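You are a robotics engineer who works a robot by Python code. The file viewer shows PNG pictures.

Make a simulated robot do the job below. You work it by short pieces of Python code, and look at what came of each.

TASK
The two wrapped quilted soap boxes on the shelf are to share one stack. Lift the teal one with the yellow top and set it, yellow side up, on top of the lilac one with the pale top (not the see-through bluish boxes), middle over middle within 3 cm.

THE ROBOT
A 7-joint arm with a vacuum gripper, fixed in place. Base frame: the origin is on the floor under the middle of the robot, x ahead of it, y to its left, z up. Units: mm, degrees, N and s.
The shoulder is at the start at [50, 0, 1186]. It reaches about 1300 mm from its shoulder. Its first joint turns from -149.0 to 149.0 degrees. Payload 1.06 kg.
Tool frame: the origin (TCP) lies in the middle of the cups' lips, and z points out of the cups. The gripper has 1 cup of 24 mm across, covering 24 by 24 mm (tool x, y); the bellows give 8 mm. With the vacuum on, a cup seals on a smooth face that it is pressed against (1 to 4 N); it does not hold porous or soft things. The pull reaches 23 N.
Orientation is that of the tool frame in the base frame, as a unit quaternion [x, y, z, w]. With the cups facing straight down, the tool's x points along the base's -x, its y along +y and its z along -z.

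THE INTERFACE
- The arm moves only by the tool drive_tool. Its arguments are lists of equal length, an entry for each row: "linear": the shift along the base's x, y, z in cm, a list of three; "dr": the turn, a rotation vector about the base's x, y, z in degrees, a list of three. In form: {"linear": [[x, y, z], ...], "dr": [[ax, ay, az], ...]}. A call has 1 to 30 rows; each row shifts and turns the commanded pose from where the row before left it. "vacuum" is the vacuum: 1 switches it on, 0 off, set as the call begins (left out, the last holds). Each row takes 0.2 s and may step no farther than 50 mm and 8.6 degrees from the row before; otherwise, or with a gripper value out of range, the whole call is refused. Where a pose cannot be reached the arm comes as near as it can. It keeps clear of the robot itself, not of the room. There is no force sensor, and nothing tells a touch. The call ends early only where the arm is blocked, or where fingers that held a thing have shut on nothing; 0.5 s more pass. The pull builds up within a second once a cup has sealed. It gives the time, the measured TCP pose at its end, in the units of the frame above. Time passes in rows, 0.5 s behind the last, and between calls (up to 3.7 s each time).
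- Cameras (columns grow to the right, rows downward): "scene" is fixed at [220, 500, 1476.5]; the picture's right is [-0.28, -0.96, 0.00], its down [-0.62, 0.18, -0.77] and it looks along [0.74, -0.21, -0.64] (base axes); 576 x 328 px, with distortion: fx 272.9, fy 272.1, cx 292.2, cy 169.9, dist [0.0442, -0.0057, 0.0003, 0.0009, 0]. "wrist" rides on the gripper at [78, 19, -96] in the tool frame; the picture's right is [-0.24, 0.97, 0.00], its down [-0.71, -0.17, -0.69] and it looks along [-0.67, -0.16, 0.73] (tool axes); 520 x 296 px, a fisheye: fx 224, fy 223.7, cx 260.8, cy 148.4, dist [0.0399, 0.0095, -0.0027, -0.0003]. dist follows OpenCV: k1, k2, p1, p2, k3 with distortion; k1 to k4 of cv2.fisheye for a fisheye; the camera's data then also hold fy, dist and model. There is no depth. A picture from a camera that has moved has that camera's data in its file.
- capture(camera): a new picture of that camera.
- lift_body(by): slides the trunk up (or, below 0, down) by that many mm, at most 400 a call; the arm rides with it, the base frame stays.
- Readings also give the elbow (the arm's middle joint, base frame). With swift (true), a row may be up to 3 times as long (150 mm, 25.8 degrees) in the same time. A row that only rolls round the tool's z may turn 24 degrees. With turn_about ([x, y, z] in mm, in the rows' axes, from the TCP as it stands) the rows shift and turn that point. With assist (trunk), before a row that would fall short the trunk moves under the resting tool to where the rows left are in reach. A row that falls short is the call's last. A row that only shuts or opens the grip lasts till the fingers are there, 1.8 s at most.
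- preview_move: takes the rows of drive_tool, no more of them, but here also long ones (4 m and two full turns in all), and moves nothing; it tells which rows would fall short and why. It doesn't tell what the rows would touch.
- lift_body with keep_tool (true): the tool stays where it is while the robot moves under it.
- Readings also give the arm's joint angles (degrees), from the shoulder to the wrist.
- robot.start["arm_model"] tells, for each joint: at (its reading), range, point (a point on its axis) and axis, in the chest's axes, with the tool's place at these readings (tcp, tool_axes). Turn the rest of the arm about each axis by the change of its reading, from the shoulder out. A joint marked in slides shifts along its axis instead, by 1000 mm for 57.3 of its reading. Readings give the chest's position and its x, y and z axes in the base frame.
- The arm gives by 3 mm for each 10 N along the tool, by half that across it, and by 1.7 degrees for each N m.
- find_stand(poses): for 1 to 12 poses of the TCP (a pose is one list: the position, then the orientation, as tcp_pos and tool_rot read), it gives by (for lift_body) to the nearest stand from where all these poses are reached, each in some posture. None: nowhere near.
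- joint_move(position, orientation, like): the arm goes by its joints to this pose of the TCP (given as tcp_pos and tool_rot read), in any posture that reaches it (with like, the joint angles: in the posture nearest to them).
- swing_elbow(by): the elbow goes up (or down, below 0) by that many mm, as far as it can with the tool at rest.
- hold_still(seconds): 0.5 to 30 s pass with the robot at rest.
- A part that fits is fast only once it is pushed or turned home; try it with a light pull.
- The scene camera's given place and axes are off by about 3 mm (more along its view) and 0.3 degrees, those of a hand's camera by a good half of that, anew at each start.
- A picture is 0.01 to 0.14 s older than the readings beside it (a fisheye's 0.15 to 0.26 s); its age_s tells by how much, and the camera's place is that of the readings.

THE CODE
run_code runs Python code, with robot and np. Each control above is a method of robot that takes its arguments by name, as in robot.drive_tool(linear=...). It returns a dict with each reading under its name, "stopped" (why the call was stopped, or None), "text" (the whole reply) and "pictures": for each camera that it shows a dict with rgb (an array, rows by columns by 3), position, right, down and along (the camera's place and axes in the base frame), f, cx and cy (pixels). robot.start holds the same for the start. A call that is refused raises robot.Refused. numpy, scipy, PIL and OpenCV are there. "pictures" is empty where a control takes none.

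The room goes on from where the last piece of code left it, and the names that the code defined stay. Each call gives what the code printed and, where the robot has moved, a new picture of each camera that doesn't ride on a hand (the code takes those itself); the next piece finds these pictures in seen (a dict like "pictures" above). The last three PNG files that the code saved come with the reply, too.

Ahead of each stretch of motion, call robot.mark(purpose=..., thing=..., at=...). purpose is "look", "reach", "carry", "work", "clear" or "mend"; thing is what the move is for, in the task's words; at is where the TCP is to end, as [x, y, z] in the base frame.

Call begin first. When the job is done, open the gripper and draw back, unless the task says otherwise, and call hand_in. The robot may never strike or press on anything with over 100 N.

Request:
begin()

```text
The code runs in /workdir/runs/start0.
time_s: 0.0
tcp_pos: [775.7, -107.6, 1098.1]
tool_rot: [0.0, 1.0, 0.0, -0.001]
joint angles: [8.3, 98.1, 6.8, 8.1, 0.0, -98.1, -8.3]
elbow: [679.9, -90.4, 1276.9]
trunk travel left (down, up): [-681.0, 29.0]
chest position: [-0.1, 0.4, 1185.9]
chest axes: [[1.0, -0.0002, 0.0], [0.0002, 1.0, 0.0], [0.0, 0.0, 1.0]]
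at 0 s; pictures: scene
```

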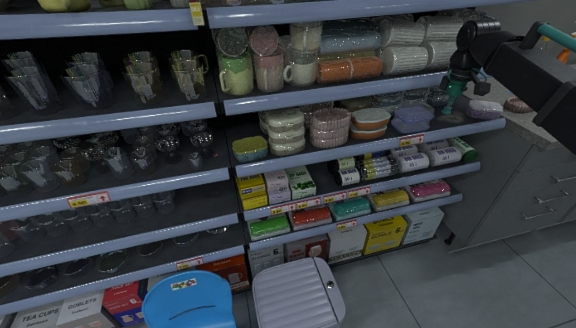

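```python
from PIL import Image
import cv2
print({k:v for k,v in robot.start.items() if k!='pictures'})
s=robot.capture(camera='scene'); w=robot.capture(camera='wrist')
S=s['pictures']['scene']; W=w['pictures']['wrist']
print({k:v for k,v in S.items() if k!='rgb'});print({k:v for k,v in W.items() if k!='rgb'})
def save(p,name,box=None,k=3):
    im=Image.fromarray(np.asarray(p['rgb'],dtype=np.uint8))
    if box: im=im.crop(box)
    im.resize((im.width*k,im.height*k),Image.BICUBIC).save(name)
save(S,'s.png');save(W,'w.png');save(S,'s2.png',(400,60,560,160),8)
```

```text
{'stopped': None, 'text': 'time_s: 0.0\ntcp_pos: [775.7, -107.6, 1098.1]\ntool_rot: [0.0, 1.0, 0.0, -0.001]\njoint angles: [8.3, 98.1, 6.8, 8.1, 0.0, -98.1, -8.3]\nelbow: [679.9, -90.4, 1276.9]\ntrunk travel left (down, up): [-681.0, 29.0]\nchest position: [-0.1, 0.4, 1185.9]\nchest axes: [[1.0, -0.0002, 0.0], [0.0002, 1.0, 0.0], [0.0, 0.0, 1.0]]', 'time_s': 0.0, 'tcp_pos': [775.7, -107.6, 1098.1], 'tool_rot': [0.0, 1.0, 0.0, -0.001], 'joint angles': [8.3, 98.1, 6.8, 8.1, 0.0, -98.1, -8.3], 'elbow': [679.9, -90.4, 1276.9], 'trunk travel left (down, up)': [-681.0, 29.0], 'chest position': [-0.1, 0.4, 1185.9], 'chest axes': [[1.0, -0.0002, 0.0], [0.0002, 1.0, 0.0], [0.0, 0.0, 1.0]], 'arm_model': {'at': [8.34, 98.11, 6.81, 8.13, 0.0, -98.11, -8.33], 'range': [[-147.0, 147.0], [38.0, 138.0], [0.0, 18.0], [0.0, 18.0], [-164.0, 164.0], [-115.0, 115.0], [-172.0, 172.0]], 'point': [[50.0, 0.0, -129.9], [50.0, 0.0, 0.1], [519.0, -68.8, 67.6], [677.6, -92.0, 90.5], [677.6, -92.0, 90.5], [775.5, -106.4, 104.6], [775.5, -106.4, 39.6]], 'axis': [[0.0, 0.0, -1.0], [-0.145, -0.9894, 0.0], [0.9795, -0.1436, 0.1411], [0.9795, -0.1436, 0.1411], [0.9795, -0.1436, 0.1411], [-0.145, -0.9894, 0.0], [0.0, 0.0, -1.0]], 'slides':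 [False, False, True, True, False, False, False], 'tcp': [775.5, -106.4, -88.4], 'tool_axes': [[-1.0, 0.0002, 0.0], [0.0002, 1.0, 0.0], [0.0, 0.0, -1.0]]}}
{'position': array([ 220. ,  500. , 1476.5]), 'right': array([-0.2781, -0.9605,  0.    ]), 'down': array([-0.6161,  0.1784, -0.7672]), 'along': array([ 0.7369, -0.2134, -0.6414]), 'f': 272.9, 'cx': 292.2, 'cy': 169.9, 'fy': 272.1, 'dist': array([ 0.0442, -0.0057,  0.0003,  0.0009,  0.    ]), 'model': 'radial', 'age_s': 0.087}
{'position': array([ 696.7,  -86.6, 1192.2]), 'right': array([ 2.353e-01,  9.720e-01, -7.000e-04]), 'down': array([ 0.7087, -0.1711,  0.6844]), 'along': array([ 0.665 , -0.1614, -0.7291]), 'f': 224.0, 'cx': 260.8, 'cy': 148.4, 'fy': 223.7, 'dist': array([ 0.0399,  0.0095, -0.0027, -0.0003]), 'model': 'fisheye', 'age_s': 0.257}
at 0 s; pictures: s.png, w.png, s2.png
```

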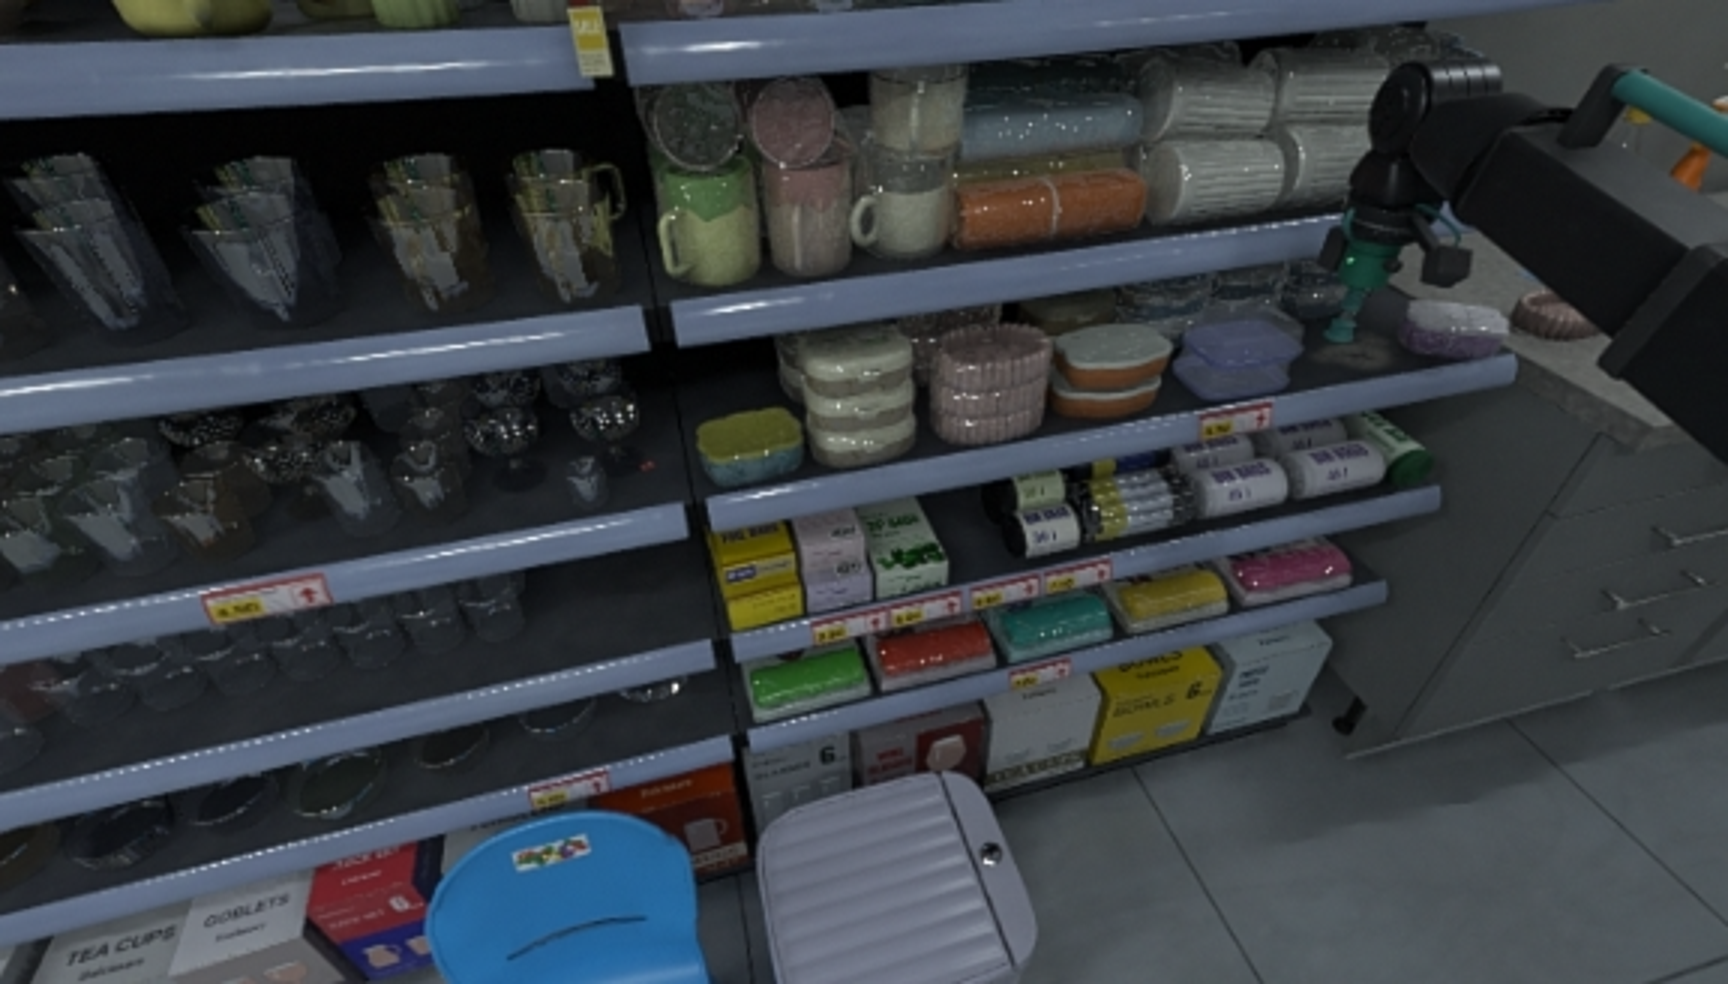

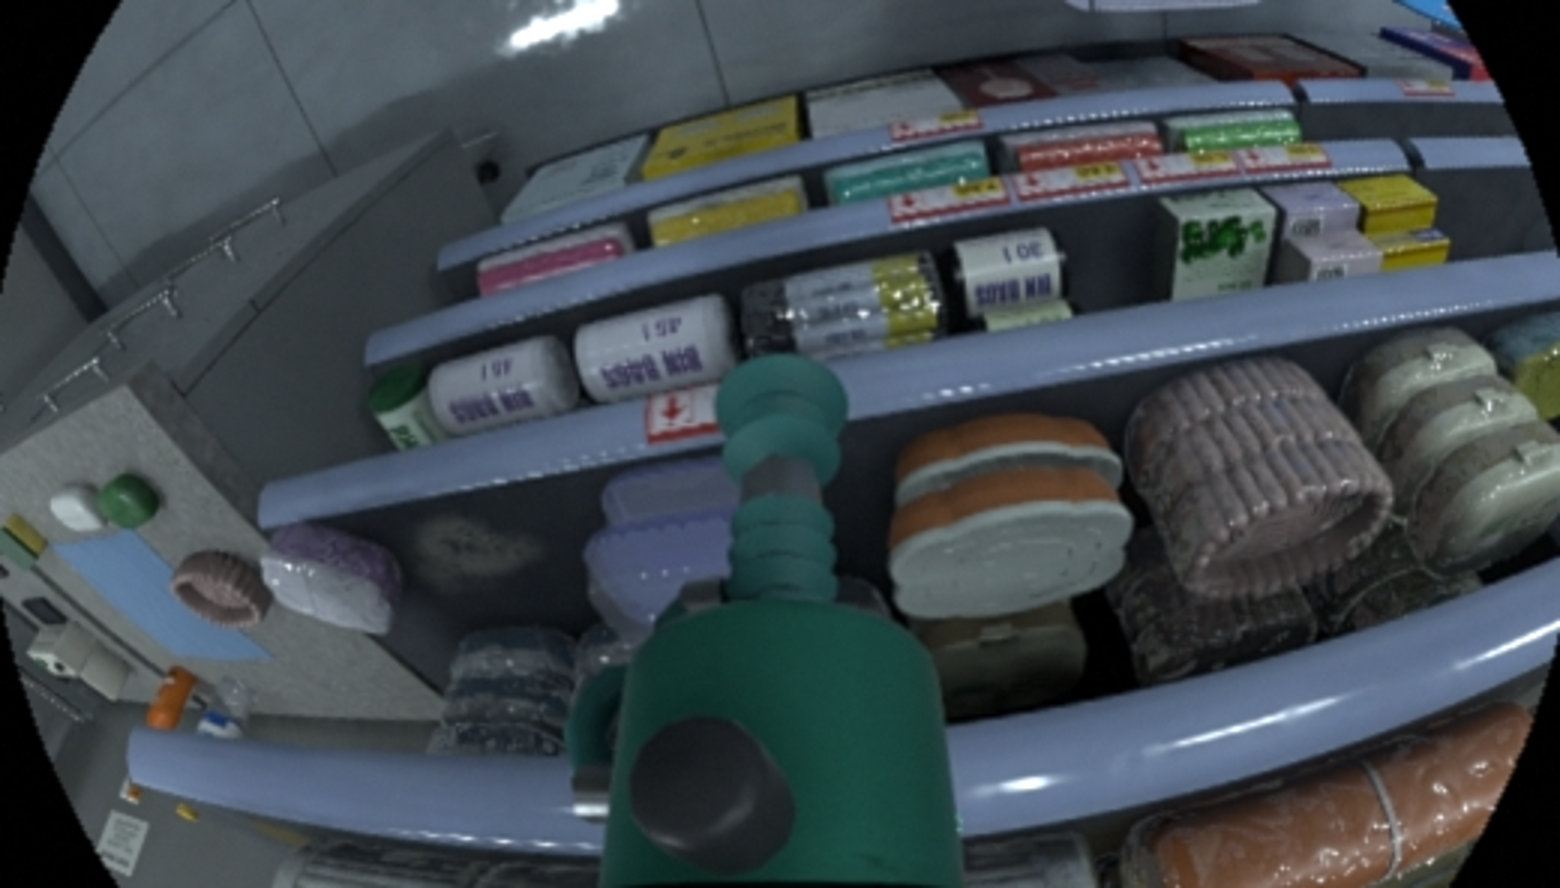

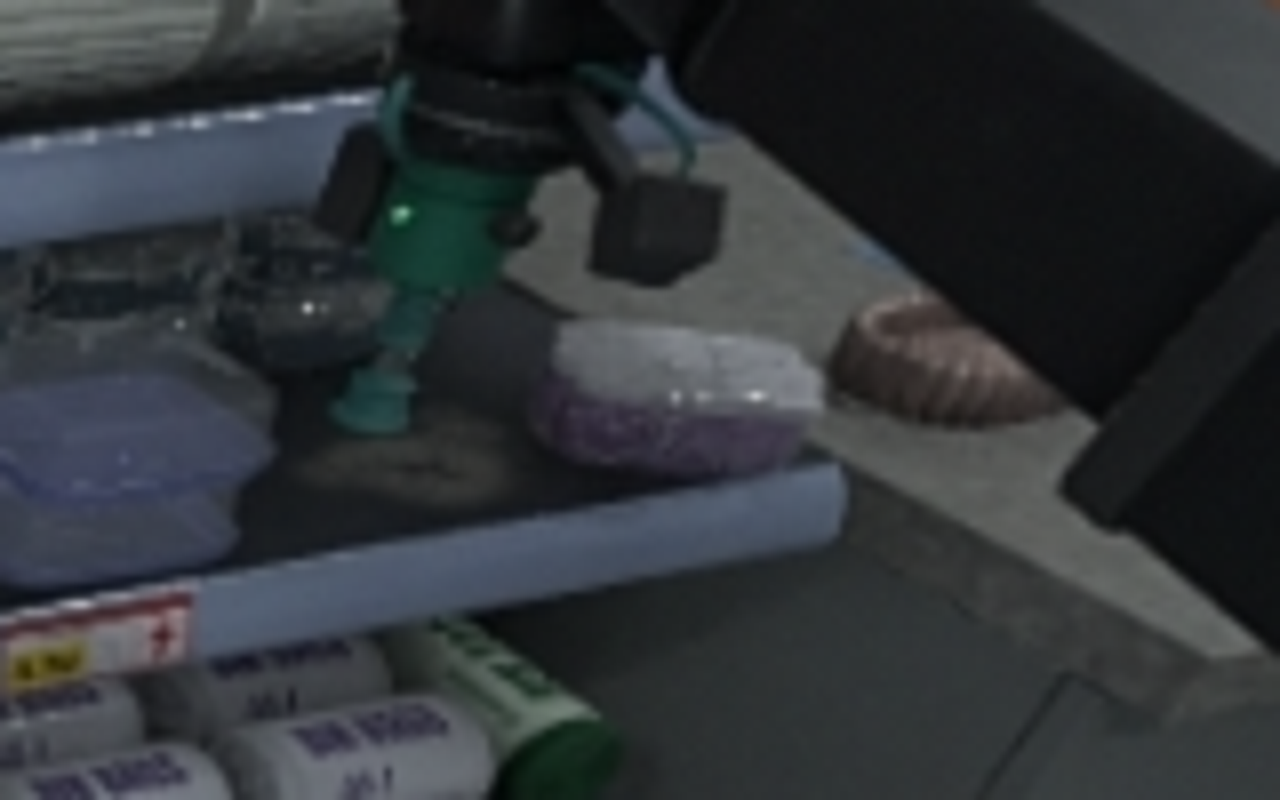

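```python
def grab(cam,n=6):
    ps=[robot.capture(camera=cam)['pictures'][cam] for _ in range(n)]
    p=dict(ps[-1]); p['rgb']=np.mean([np.asarray(q['rgb'],float) for q in ps],0); return p
def ray(p,u,v):
    K=np.array([[p['f'],0,p['cx']],[0,p['fy'],p['cy']],[0,0,1.]])
    pt=np.array([[[u,v]]],float)
    if p['model']=='fisheye':
        x=(u-p['cx'])/p['f'];y=(v-p['cy'])/p['fy'];td=np.hypot(x,y);t=td;k=p['dist']
        for _ in range(30): t=td/(1+k[0]*t**2+k[1]*t**4+k[2]*t**6+k[3]*t**8)
        c=np.array([x/td*np.sin(t),y/td*np.sin(t),np.cos(t)])
    else:
        x,y=cv2.undistortPoints(pt,K,np.array(p['dist']))[0,0]; c=np.array([x,y,1])
    d=c[0]*np.array(p['right'])+c[1]*np.array(p['down'])+c[2]*np.array(p['along'])
    return np.array(p['position'],float),d/np.linalg.norm(d)
def proj(p,X):
    X=np.atleast_2d(np.array(X,float))-p['position']
    c=np.stack([X@p['right'],X@p['down'],X@p['along']],1);k=p['dist']
    if p['model']=='fisheye':
        r=np.hypot(c[:,0],c[:,1]);t=np.arctan2(r,c[:,2]);td=t*(1+k[0]*t**2+k[1]*t**4+k[2]*t**6+k[3]*t**8)
        x=c[:,0]/r*td;y=c[:,1]/r*td
    else:
        a=c[:,0]/c[:,2];b=c[:,1]/c[:,2];r2=a*a+b*b;g=1+k[0]*r2+k[1]*r2**2+k[4]*r2**3
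        x=a*g+2*k[2]*a*b+k[3]*(r2+2*a*a);y=b*g+k[2]*(r2+2*b*b)+2*k[3]*a*b
    return np.stack([x*p['f']+p['cx'],y*p['fy']+p['cy']],1)
def tri(*obs):
    A=np.zeros((3,3));b=np.zeros(3);R=[ray(*o) for o in obs]
    for o,d in R:
        M=np.eye(3)-np.outer(d,d);A+=M;b+=M@o
    X=np.linalg.solve(A,b)
    return X.round(1),[round(float(np.linalg.norm(np.cross(X-o,d))),1) for o,d in R]
def onpl(p,u,v,ax,val):
    o,d=ray(p,u,v);return (o+d*(val-o[ax])/d[ax]).round(1)
from PIL import ImageDraw
def view(p,name,box=None,k=3,gam=0.7,pts=None,lines=None,step=10):
    a=(np.clip(np.asarray(p['rgb'],float)/255,0,1)**gam*255).astype(np.uint8)
    im=Image.fromarray(a)
    if box is None: box=(0,0,im.width,im.height)
    im=im.crop(box); im=im.resize((im.width*k,im.height*k),Image.BICUBIC)
    d=ImageDraw.Draw(im)
    f=lambda u,v:((u-box[0]+.5)*k,(v-box[1]+.5)*k)
    for u in range(-(-box[0]//step)*step,box[2],step):
        x=f(u,0)[0];d.line([x,0,x,8],fill='yellow');d.text((x+2,8),str(u),fill='yellow')
    for v in range(-(-box[1]//step)*step,box[3],step):
        y=f(0,v)[1];d.line([0,y,8,y],fill='yellow');d.text((10,y-5),str(v),fill='yellow')
    if pts is not None:
        for u,v in proj(p,pts):
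            x,y=f(u,v);d.ellipse([x-3,y-3,x+3,y+3],outline='red')
    for L in (lines or []):
        d.line([f(u,v) for u,v in proj(p,L)],fill='red')
    im.save(name)
S0=grab('scene');W0=grab('wrist')
view(S0,'a.png',(210,85,330,185),10);view(W0,'b.png',(400,60,520,220),8);view(W0,'c.png',(30,140,170,280),8)
```

```text
at 0 s; pictures: a.png, b.png, c.png
```

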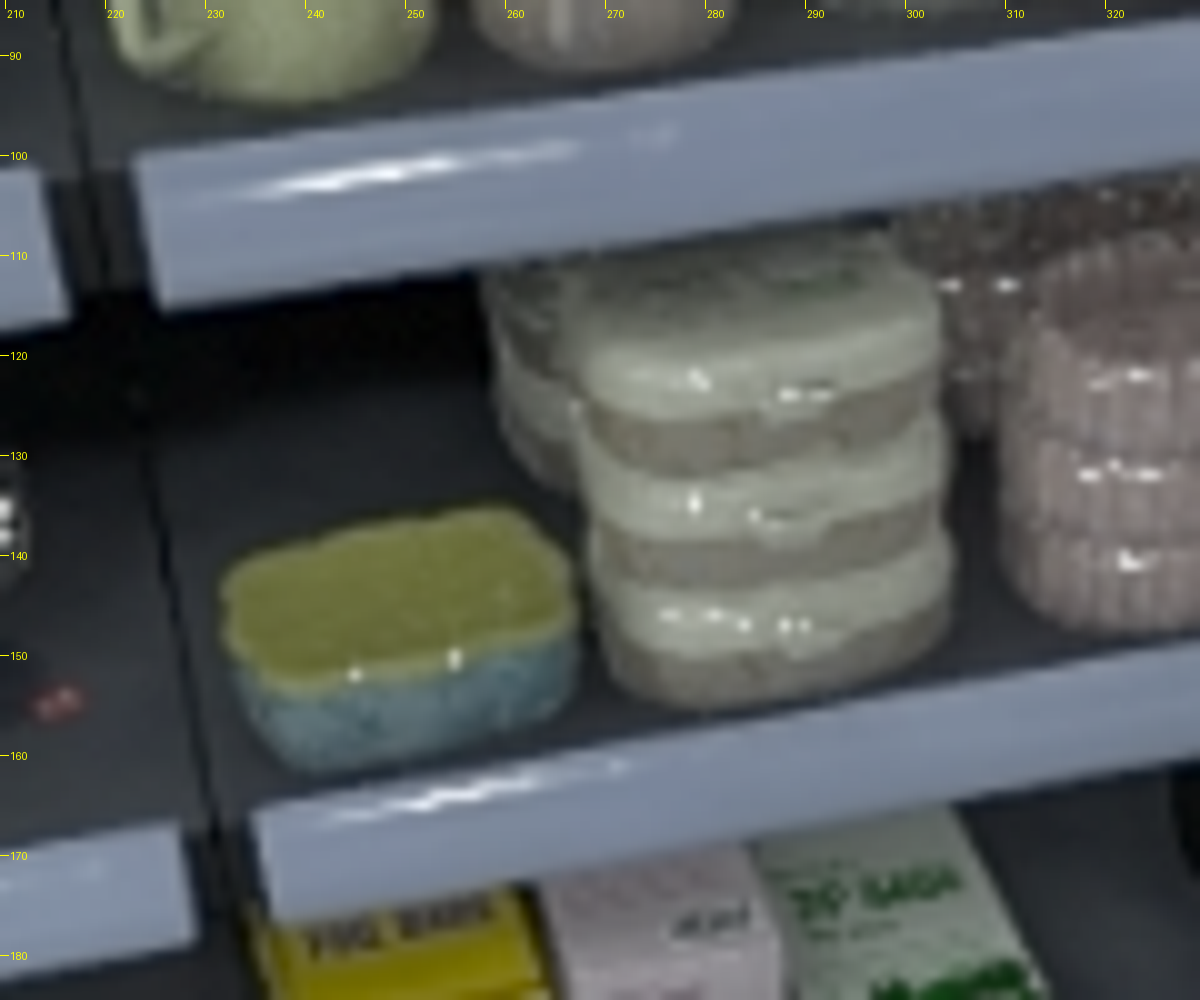

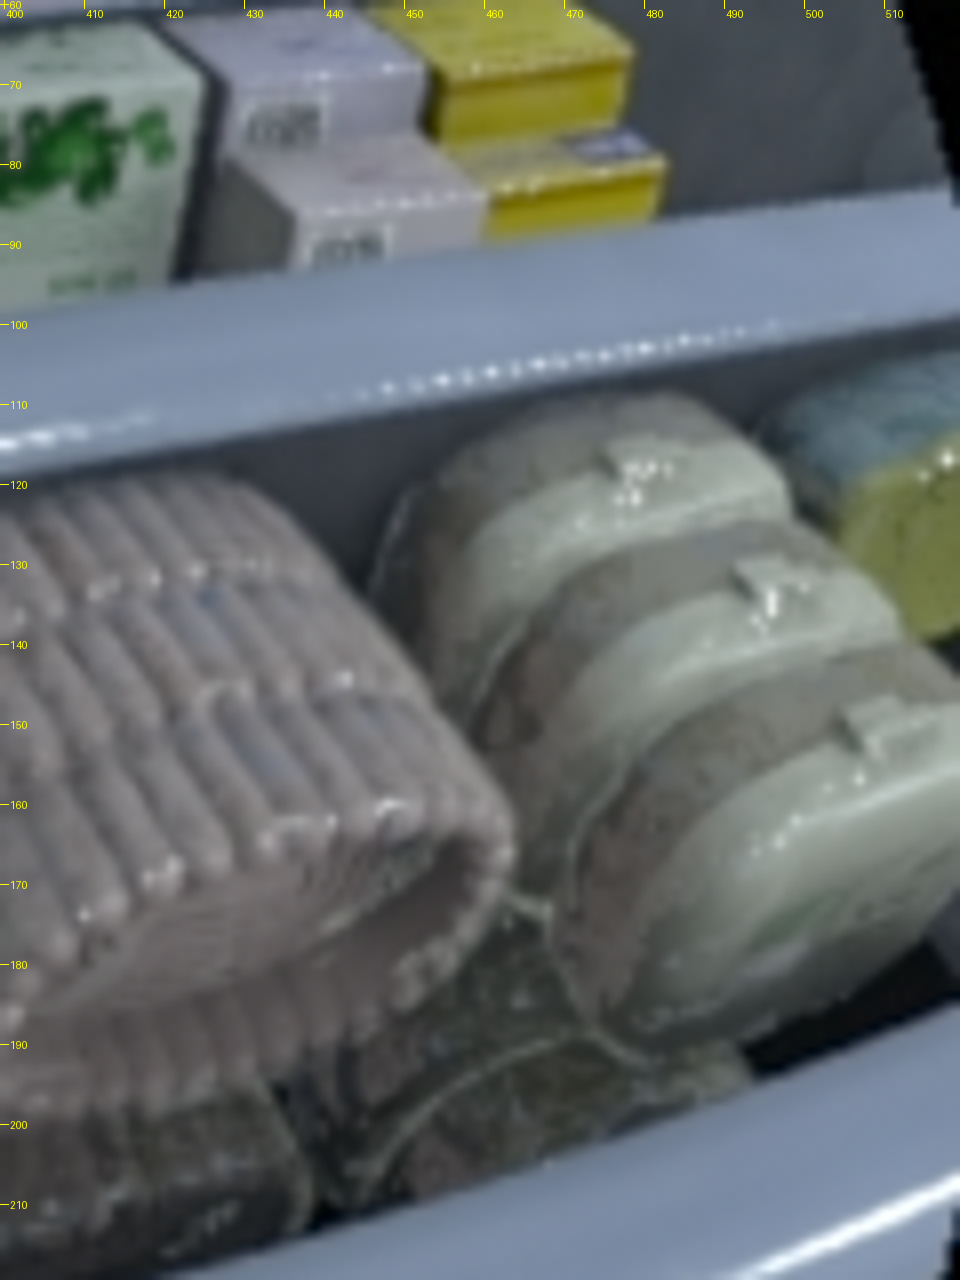

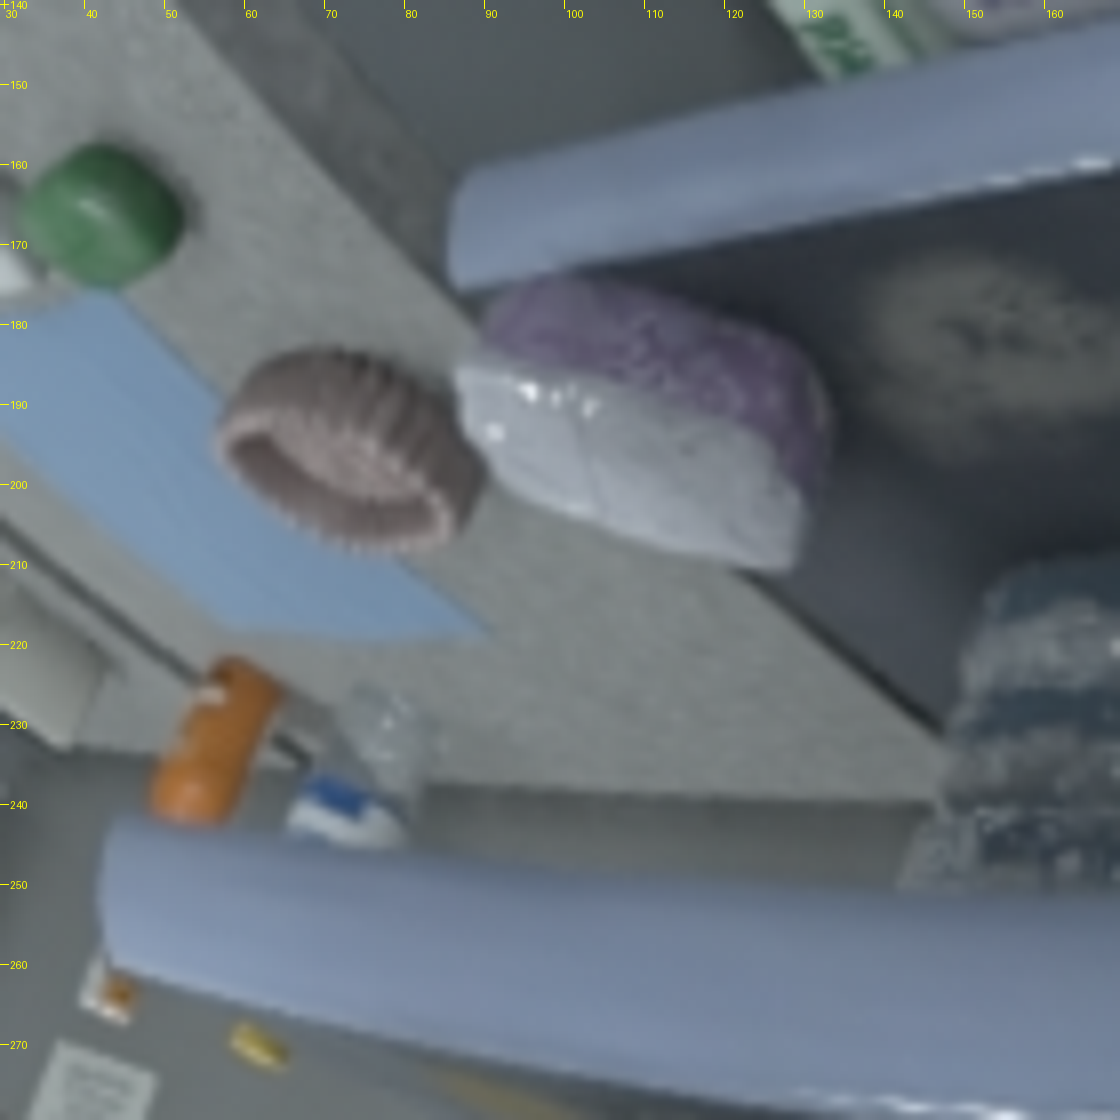

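```python
view(S0,'a.png',(380,55,520,165),9);view(W0,'b.png',(180,100,400,296),5,step=20)
print('rail end top',tri((S0,503.7,117.2),(W0,87,175.7)))
print('rail end bot',tri((S0,504,127),(W0,88,160.3)))
print('lilac top',tri((S0,485.5,104.8),(W0,108,198)))
def plane(p,uvs):
    D=np.array([ray(p,*q)[1] for q in uvs]);n=np.linalg.svd(D)[2][-1];return n,n@p['position'],D@n
def line(a,b):
    n1,d1,_=plane(*a);n2,d2,_=plane(*b)
    out=[]
    for y in (-450,0,450):
        xz=np.linalg.solve([[n1[0],n1[2]],[n2[0],n2[2]]],[d1-n1[1]*y,d2-n2[1]*y]);out.append([xz[0],y,xz[1]])
    return np.round(out,1)
print('soap rail top',line((S0,[(234.5,165.3),(329,148.5),(503.7,117.2)]),(W0,[(87,175.7),(160,161.5),(400,119),(519,99.5)])))
print('soap rail bot',line((S0,[(236.5,177),(329,160),(504,127)]),(W0,[(88,160.3),(160,144),(420,95),(516,83)])))
print('upper rail top',line((S0,[(222.7,100),(329,86),(445,71)]),(W0,[(43,259.5),(130,276),(330,278),(516,214)])))
print('upper rail bot',line((S0,[(225.5,115.7),(329,101),(400,90.5)]),(W0,[(44,241.5),(140,250),(420,214),(516,186)])))
```

```text
rail end top (array([ 935.9, -577. ,  921.1]), [5.1, 5.1])
rail end bot (array([ 914.6, -575.3,  889.3]), [5.2, 5.2])
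lilac top (array([ 935.6, -449.8,  994.9]), [4.8, 4.8])
soap rail top [[ 920.  -450.   935.9]
 [ 927.8    0.   927.3]
 [ 935.6  450.   918.8]]
soap rail bot [[ 913.5 -450.   891.3]
 [ 916.2    0.   886.4]
 [ 919.   450.   881.6]]
upper rail top [[ 998.8 -450.  1122.2]
 [1000.4    0.  1119.3]
 [1002.1  450.  1116.4]]
upper rail bot [[1043.5 -450.  1050.3]
 [1040.5    0.  1047.9]
 [1037.6  450.  1045.4]]
at 0 s; pictures: a.png, b.png
```

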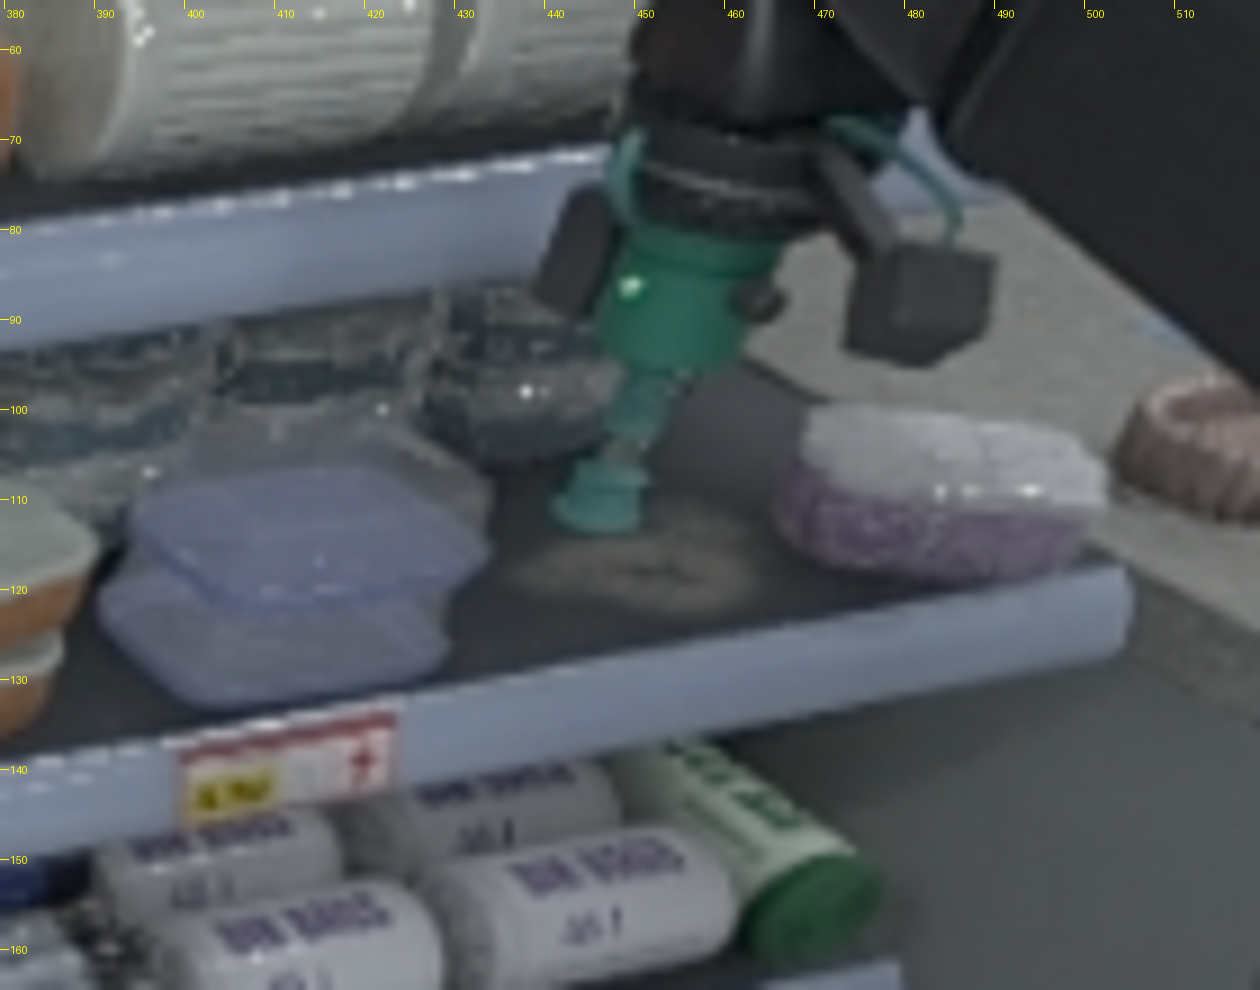

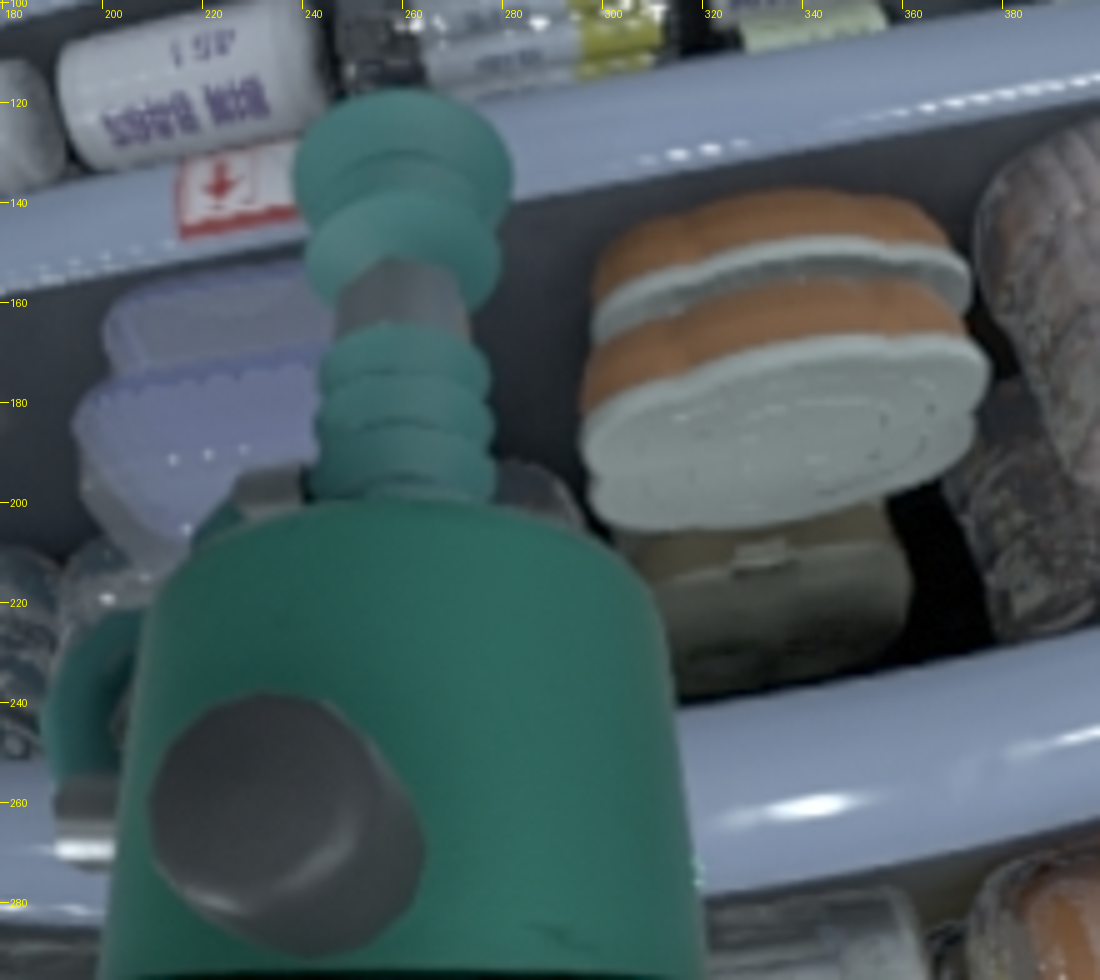

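```python
print('tcp proj',proj(S0,[775.7,-107.6,1098.1]),proj(W0,[775.7,-107.6,1098.1]))
print('tag',tri((S0,423.4,133.6),(W0,215.5,147.3)))
print('stain',tri((S0,452.5,117.8),(W0,152.5,181.5)))
for y in (-540,-560,-580):
    print(y,onpl(W0,87,175.7,1,y),onpl(W0,88,160.3,1,y),onpl(W0,44,241.5,1,y),onpl(W0,43,259.5,1,y),onpl(W0,41.7,250,1,y))
view(S0,'a.png',(300,10,460,150),8);
Wr=dict(W0)
view(W0,'b.png',(340,176,520,296),7)
```

```text
tcp proj [[444.34354083 113.22958839]] [[257.64044182 139.74312655]]
tag (array([ 933.1, -223.3,  912.9]), [2.1, 2.1])
stain (array([ 973.7, -377. ,  933.4]), [2.9, 2.9])
-540 [ 920.4 -540.   936.3] [ 901.9 -540.   905.9] [ 903.6 -540.  1110.8] [ 916.6 -540.  1141.3] [ 906.5 -540.  1127. ]
-560 [ 930.3 -560.   925. ] [ 910.9 -560.   893.3] [ 912.7 -560.  1107.2] [ 926.3 -560.  1139.1] [ 915.7 -560.  1124.1]
-580 [ 940.1 -580.   913.7] [ 920.  -580.   880.6] [ 921.8 -580.  1103.6] [ 936.  -580.  1136.8] [ 925.  -580.  1121.3]
at 0 s; pictures: a.png, b.png
```

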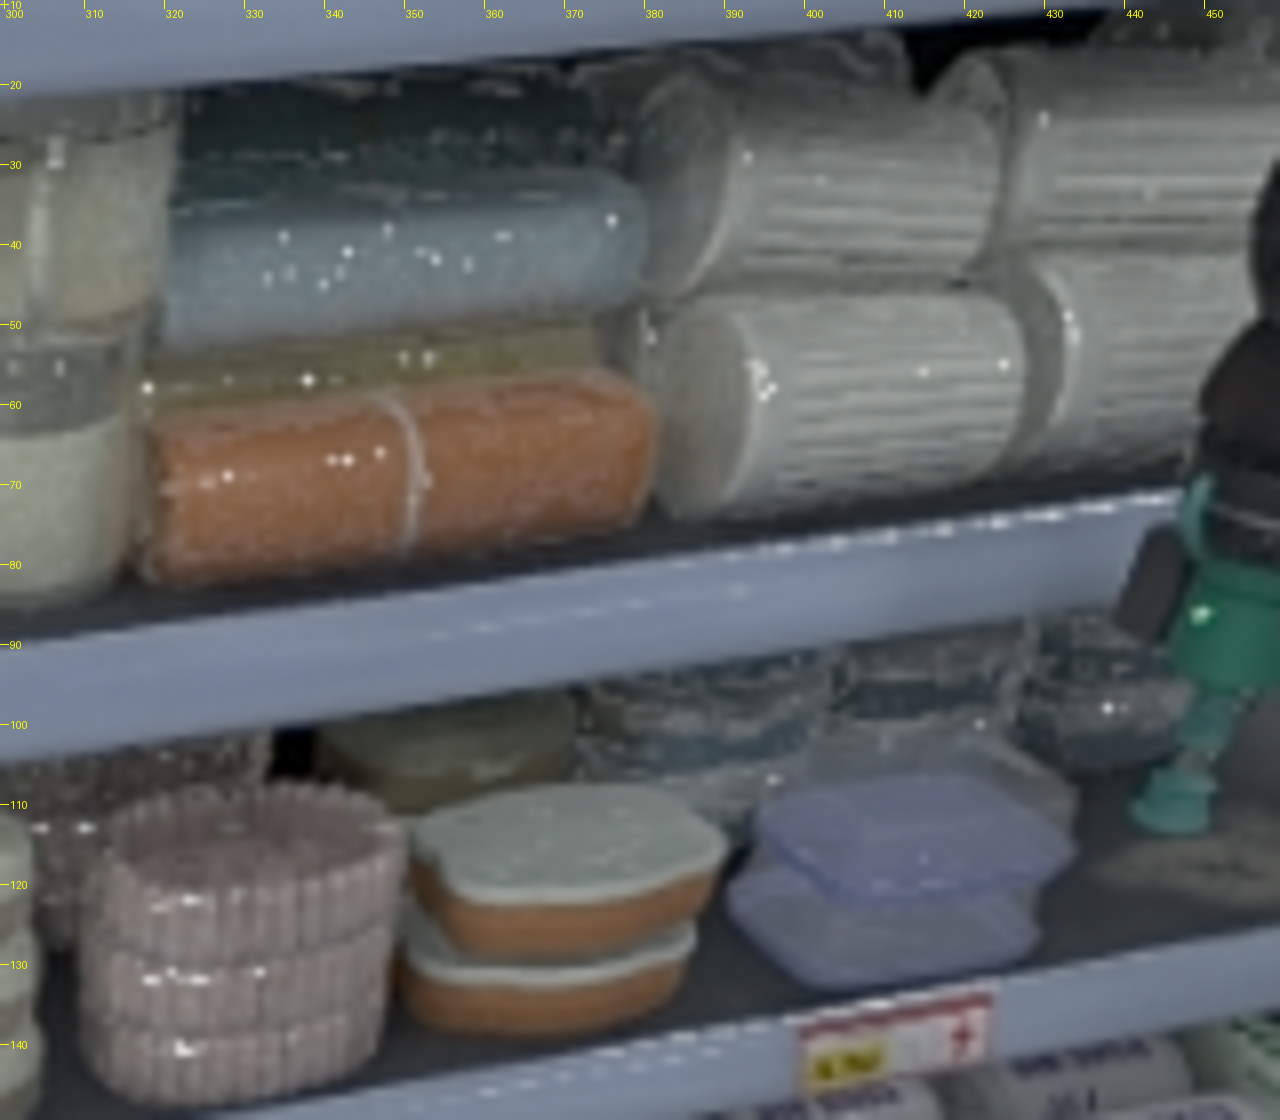

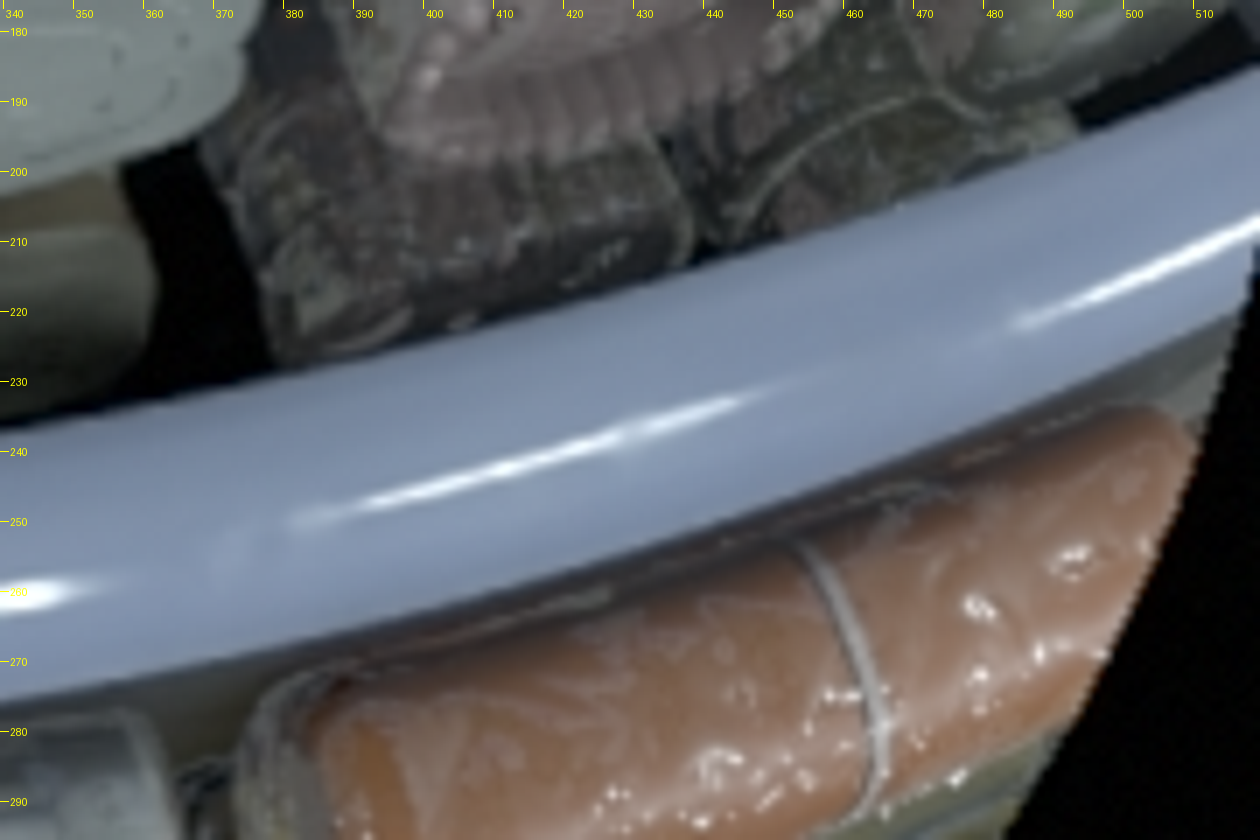

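```python
print('upper top',line((S0,[(222.7,100),(300,89.7),(445,70.7)]),(W0,[(43,259.5),(130,276.5),(340,275.5),(440,250.5),(516,220)])))
print('upper bot',line((S0,[(225.5,115.7),(300,104.6),(440,84.7)]),(W0,[(44,241.5),(140,250),(340,236.5),(440,213.3),(516,185.3)])))
for x in (900,915,930):
    print(x,[onpl(S0,*q,0,x) for q in [(222.7,100),(225.5,115.7),(234.5,165.3),(236.5,177),(208,8),(210,28)]])
print('band',tri((S0,350.5,78),(W0,453,253)))
def ortho(p,z,xr,yr,res=0.25):
    xs=np.arange(xr[1],xr[0],-res);ys=np.arange(yr[1],yr[0],-res)
    Y,X=np.meshgrid(ys,xs);uv=proj(p,np.stack([X.ravel(),Y.ravel(),np.full(X.size,z)],1)).astype(np.float32)
    a=(np.clip(np.asarray(p['rgb'],float)/255,0,1)**0.7*255).astype(np.uint8)
    im=Image.fromarray(cv2.remap(a,uv[:,0].reshape(X.shape),uv[:,1].reshape(X.shape),cv2.INTER_CUBIC));d=ImageDraw.Draw(im)
    for x in range(int(np.ceil(xr[0]/20)*20),int(xr[1]),20):
        r=(xr[1]-x)/res;d.line([0,r,8,r],fill='yellow');d.text((10,r-5),str(x),fill='yellow')
        for y in range(int(np.ceil(yr[0]/20)*20),int(yr[1]),20):
            c=(yr[1]-y)/res;d.ellipse([c-1,r-1,c+1,r+1],fill='red')
    for y in range(int(np.ceil(yr[0]/20)*20),int(yr[1]),20):
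        c=(yr[1]-y)/res;d.line([c,0,c,8],fill='yellow');d.text((c,8),str(y),fill='yellow')
    return im
def hcat(ims,name):
    o=Image.new('RGB',(sum(i.width for i in ims),max(i.height for i in ims)));x=0
    for i in ims:o.paste(i,(x,0));x+=i.width
    o.save(name)
hcat([ortho(S0,975,(880,1060),(330,510))],'a.png')
hcat([ortho(S0,980,(880,1060),(-580,-400)),ortho(W0,980,(880,1060),(-580,-400))],'b.png')
```

```text
upper top [[1007.5 -450.  1119.1]
 [ 991.4    0.  1124. ]
 [ 975.3  450.  1128.9]]
upper bot [[1026.  -450.  1059.1]
 [1014.3    0.  1061.9]
 [1002.7  450.  1064.7]]
900 [array([ 900. ,  489.1, 1162.7]), array([ 900. ,  489.1, 1117.7]), array([900. , 488.5, 946.3]), array([900. , 488.7, 898.1]), array([ 900. ,  485. , 1365.7]), array([ 900. ,  488.3, 1328.9])]
915 [array([ 915. ,  488.8, 1155.8]), array([ 915. ,  488.9, 1109.8]), array([915. , 488.3, 934.6]), array([915. , 488.4, 885.3]), array([ 915. ,  484.7, 1363.3]), array([ 915. ,  488. , 1325.6])]
930 [array([ 930. ,  488.6, 1148.9]), array([ 930. ,  488.6, 1101.8]), array([930. , 488. , 922.9]), array([930. , 488.2, 872.6]), array([ 930. ,  484.3, 1360.8]), array([ 930. ,  487.8, 1322.3])]
band (array([ 979.8,   90.5, 1140.9]), [5.4, 5.4])
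at 0 s; pictures: a.png, b.png
```

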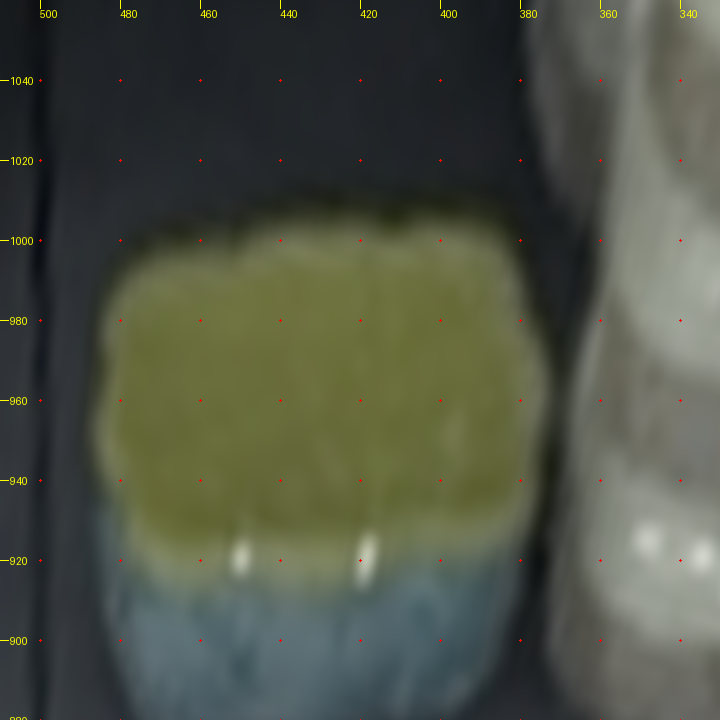

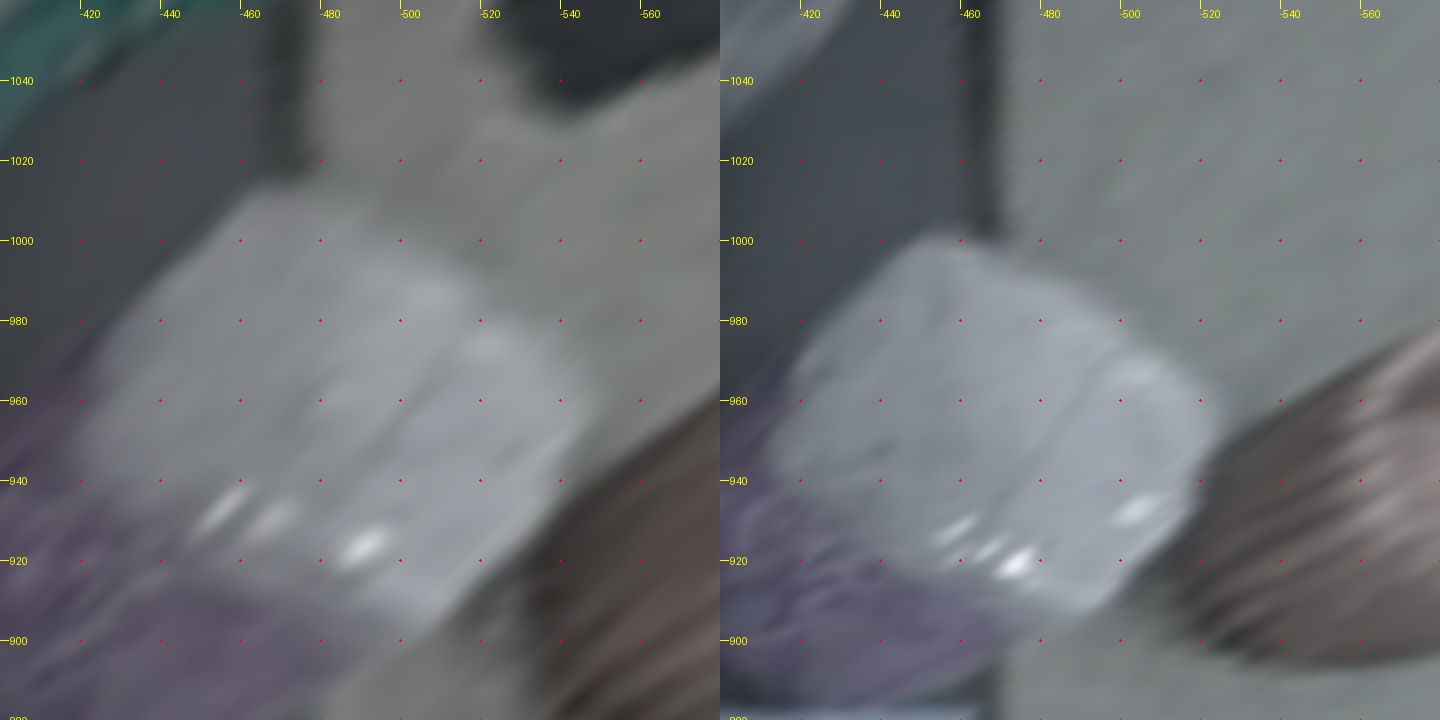

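```python
from scipy.spatial.transform import Rotation as Rot, Slerp
from scipy.optimize import least_squares
AM=robot.start['arm_model'];CH=np.array(robot.start['chest position'])
def fk(q):
    R=np.eye(3);t=np.zeros(3)
    for i in range(7):
        a=np.array(AM['axis'][i]);a=a/np.linalg.norm(a);p=np.array(AM['point'][i]);d=q[i]-AM['at'][i]
        if AM['slides'][i]: Ri=np.eye(3);ti=a*d*1000/57.3
        else: Ri=Rot.from_rotvec(a*np.radians(d)).as_matrix();ti=p-Ri@p
        t=R@ti+t;R=R@Ri
    return R@np.array(AM['tcp'])+t+CH,Rot.from_matrix(R@np.array(AM['tool_axes']).T)
ex=lambda z:np.array([z[0],z[1],z[2],z[2],z[3],z[4],z[5]])
def ik(P,R,z0):
    def f(z):
        p,r=fk(ex(z));return np.r_[p-P,np.degrees((r*R.inv()).as_rotvec())*5]
    s=least_squares(f,z0);return s.x
def ori(yaw,pitch,roll):
    # pitch>0: cup tips down
    return Rot.from_euler('z',yaw,degrees=True)*Rot.from_euler('y',90+pitch,degrees=True)*Rot.from_euler('z',roll,degrees=True)
print(ik([800,415,990],ori(6,0,140),[-35,75,7,60,35,80]).round(1))
print(ik([925,425,955],ori(6,0,140),[-35,75,7,60,35,80]).round(1))
print(ik([780,0,1020],ori(-14,0,140),[0,75,7,40,20,100]).round(1))
print(ik([920,-450,1010],ori(-28,0,140),[25,75,7,0,15,140]).round(1))
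def rows(poses):
    L=[];D=[]
    for (p0,r0),(p1,r1) in zip(poses[:-1],poses[1:]):
        L.append(((np.array(p1)-p0)/10).round(4).tolist());D.append(np.degrees((r1*r0.inv()).as_rotvec()).round(4).tolist())
    return L,D
def prof(n,e=3):
    w=np.minimum(1,np.minimum(np.arange(1,n+1),np.arange(n,0,-1))/e);return np.r_[0,np.cumsum(w)/w.sum()]
P0=np.array(robot.start['tcp_pos']);R0=Rot.from_quat(robot.start['tool_rot'])
z0=ik(P0,R0,[8,98,7.5,0,-98,-8])
P1=np.array([800,310,1010.]);R1=ori(6,8,140)
z1=ik(P1,R1,[-30,75,7,60,30,80]);print(z0.round(1),z1.round(1))
poses=[];zz=z0.copy()
for s in prof(26):
    P=P0+(P1-P0)*s;wz=z0[3:]+(z1[3:]-z0[3:])*s
    a=least_squares(lambda a:fk(ex(np.r_[a,wz]))[0]-P,zz[:3]).x;zz=np.r_[a,wz]
    poses.append((P,fk(ex(zz))[1]));print(zz.round(1))
L,D=rows(poses);print(np.linalg.norm(D,axis=1).round(1))
print(robot.preview_move(linear=L,dr=D)['text'])
```

```text
[-35.2  74.    6.6  63.8  33.   80.4]
[-30.6  73.8   9.9  58.6  29.2  84.9]
[-4.9 73.1  2.6 49.6 25.2 93.3]
[ 27.2  77.4   9.3   3.6  12.6 136.5]
[  8.5  98.1   7.5  -0.  -98.3  -8.5] [-27.3  76.7   4.8  78.   21.6  66. ]
[  8.5  98.1   7.5  -0.  -98.3  -8.5]
[  8.3  98.1   7.3   1.1 -96.6  -7.4]
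[  8.   98.    7.    3.2 -93.3  -5.4]
[  7.4  97.6   6.5   6.5 -88.3  -2.3]
[  6.9  97.1   6.    9.7 -83.3   0.8]
[  6.3  96.5   5.6  13.  -78.3   4. ]
[  5.7  95.6   5.2  16.2 -73.3   7.1]
[  5.   94.7   4.8  19.5 -68.3  10.2]
[  4.1  93.6   4.4  22.7 -63.3  13.3]
[  3.2  92.4   4.1  26.  -58.3  16.4]
[  2.1  91.1   3.9  29.2 -53.3  19.5]
[  0.9  89.8   3.6  32.5 -48.3  22.6]
[ -0.5  88.4   3.5  35.7 -43.3  25.7]
[ -2.   87.    3.3  39.  -38.3  28.8]
[ -3.6  85.6   3.2  42.2 -33.3  31.9]
[ -5.4  84.3   3.1  45.5 -28.3  35. ]
[ -7.3  83.    3.1  48.7 -23.3  38.1]
[ -9.3  81.8   3.1  52.  -18.3  41.2]
[-11.4  80.8   3.2  55.2 -13.3  44.3]
[-13.6  79.8   3.3  58.5  -8.3  47.4]
[-15.9  78.9   3.5  61.7  -3.3  50.5]
[-18.2  78.2   3.6  65.    1.6  53.6]
[-20.5  77.6   3.9  68.2   6.6  56.7]
[-22.8  77.2   4.1  71.5  11.6  59.8]
[-25.1  76.9   4.5  74.7  16.6  62.9]
[-26.6  76.7   4.7  76.9  20.   65. ]
[-27.3  76.7   4.8  78.   21.6  66. ]
[2.1 4.2 6.2 6.3 6.3 6.3 6.3 6.4 6.4 6.4 6.5 6.5 6.5 6.5 6.5 6.5 6.5 6.5
 6.5 6.5 6.5 6.5 6.5 6.5 4.3 2.2]
every row is in reach
at 0 s; pictures: scene
```

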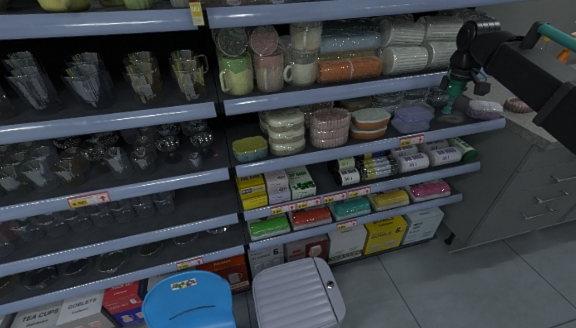

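```python
poses=[];zz=z0.copy()
for s in prof(22):
    P=P0+(P1-P0)*s;wz=z0[3:]+(z1[3:]-z0[3:])*s
    a=least_squares(lambda a:fk(ex(np.r_[a,wz]))[0]-P,zz[:3]).x;zz=np.r_[a,wz]
    poses.append((P,fk(ex(zz))[1]))
L,D=rows(poses);print(np.linalg.norm(D,axis=1).max())
robot.mark(purpose='reach',thing='teal soap box with the yellow top',at=P1.tolist())
r=robot.drive_tool(linear=L,dr=D,vacuum=0);print(r['text'])
CP,CR=P1.copy(),R1
W1=grab('wrist');S1=grab('scene');view(W1,'a.png',step=20);view(S1,'b.png',step=20)
print(R1.as_quat())
```

```text
7.826656502619748
time_s: 4.8
tcp_pos: [798.6, 311.2, 1008.3]
tool_rot: [0.696, 0.294, 0.626, 0.193]
joint angles: [-27.7, 76.7, 4.2, 5.4, 78.9, 22.1, 65.3]
elbow: [524.7, 247.9, 1060.1]
joints allow a turn about the tool's z of: [100.0, -240.0]
trunk travel left (down, up): [-681.0, 29.0]
chest position: [-0.2, 0.6, 1185.9]
chest axes: [[1.0, 0.0, 0.0], [0.0, 1.0, -0.0002], [0.0, 0.0002, 1.0]]
[0.69471383 0.29488853 0.62739237 0.1918131 ]
at 5 s; pictures: scene, a.png, b.png
```

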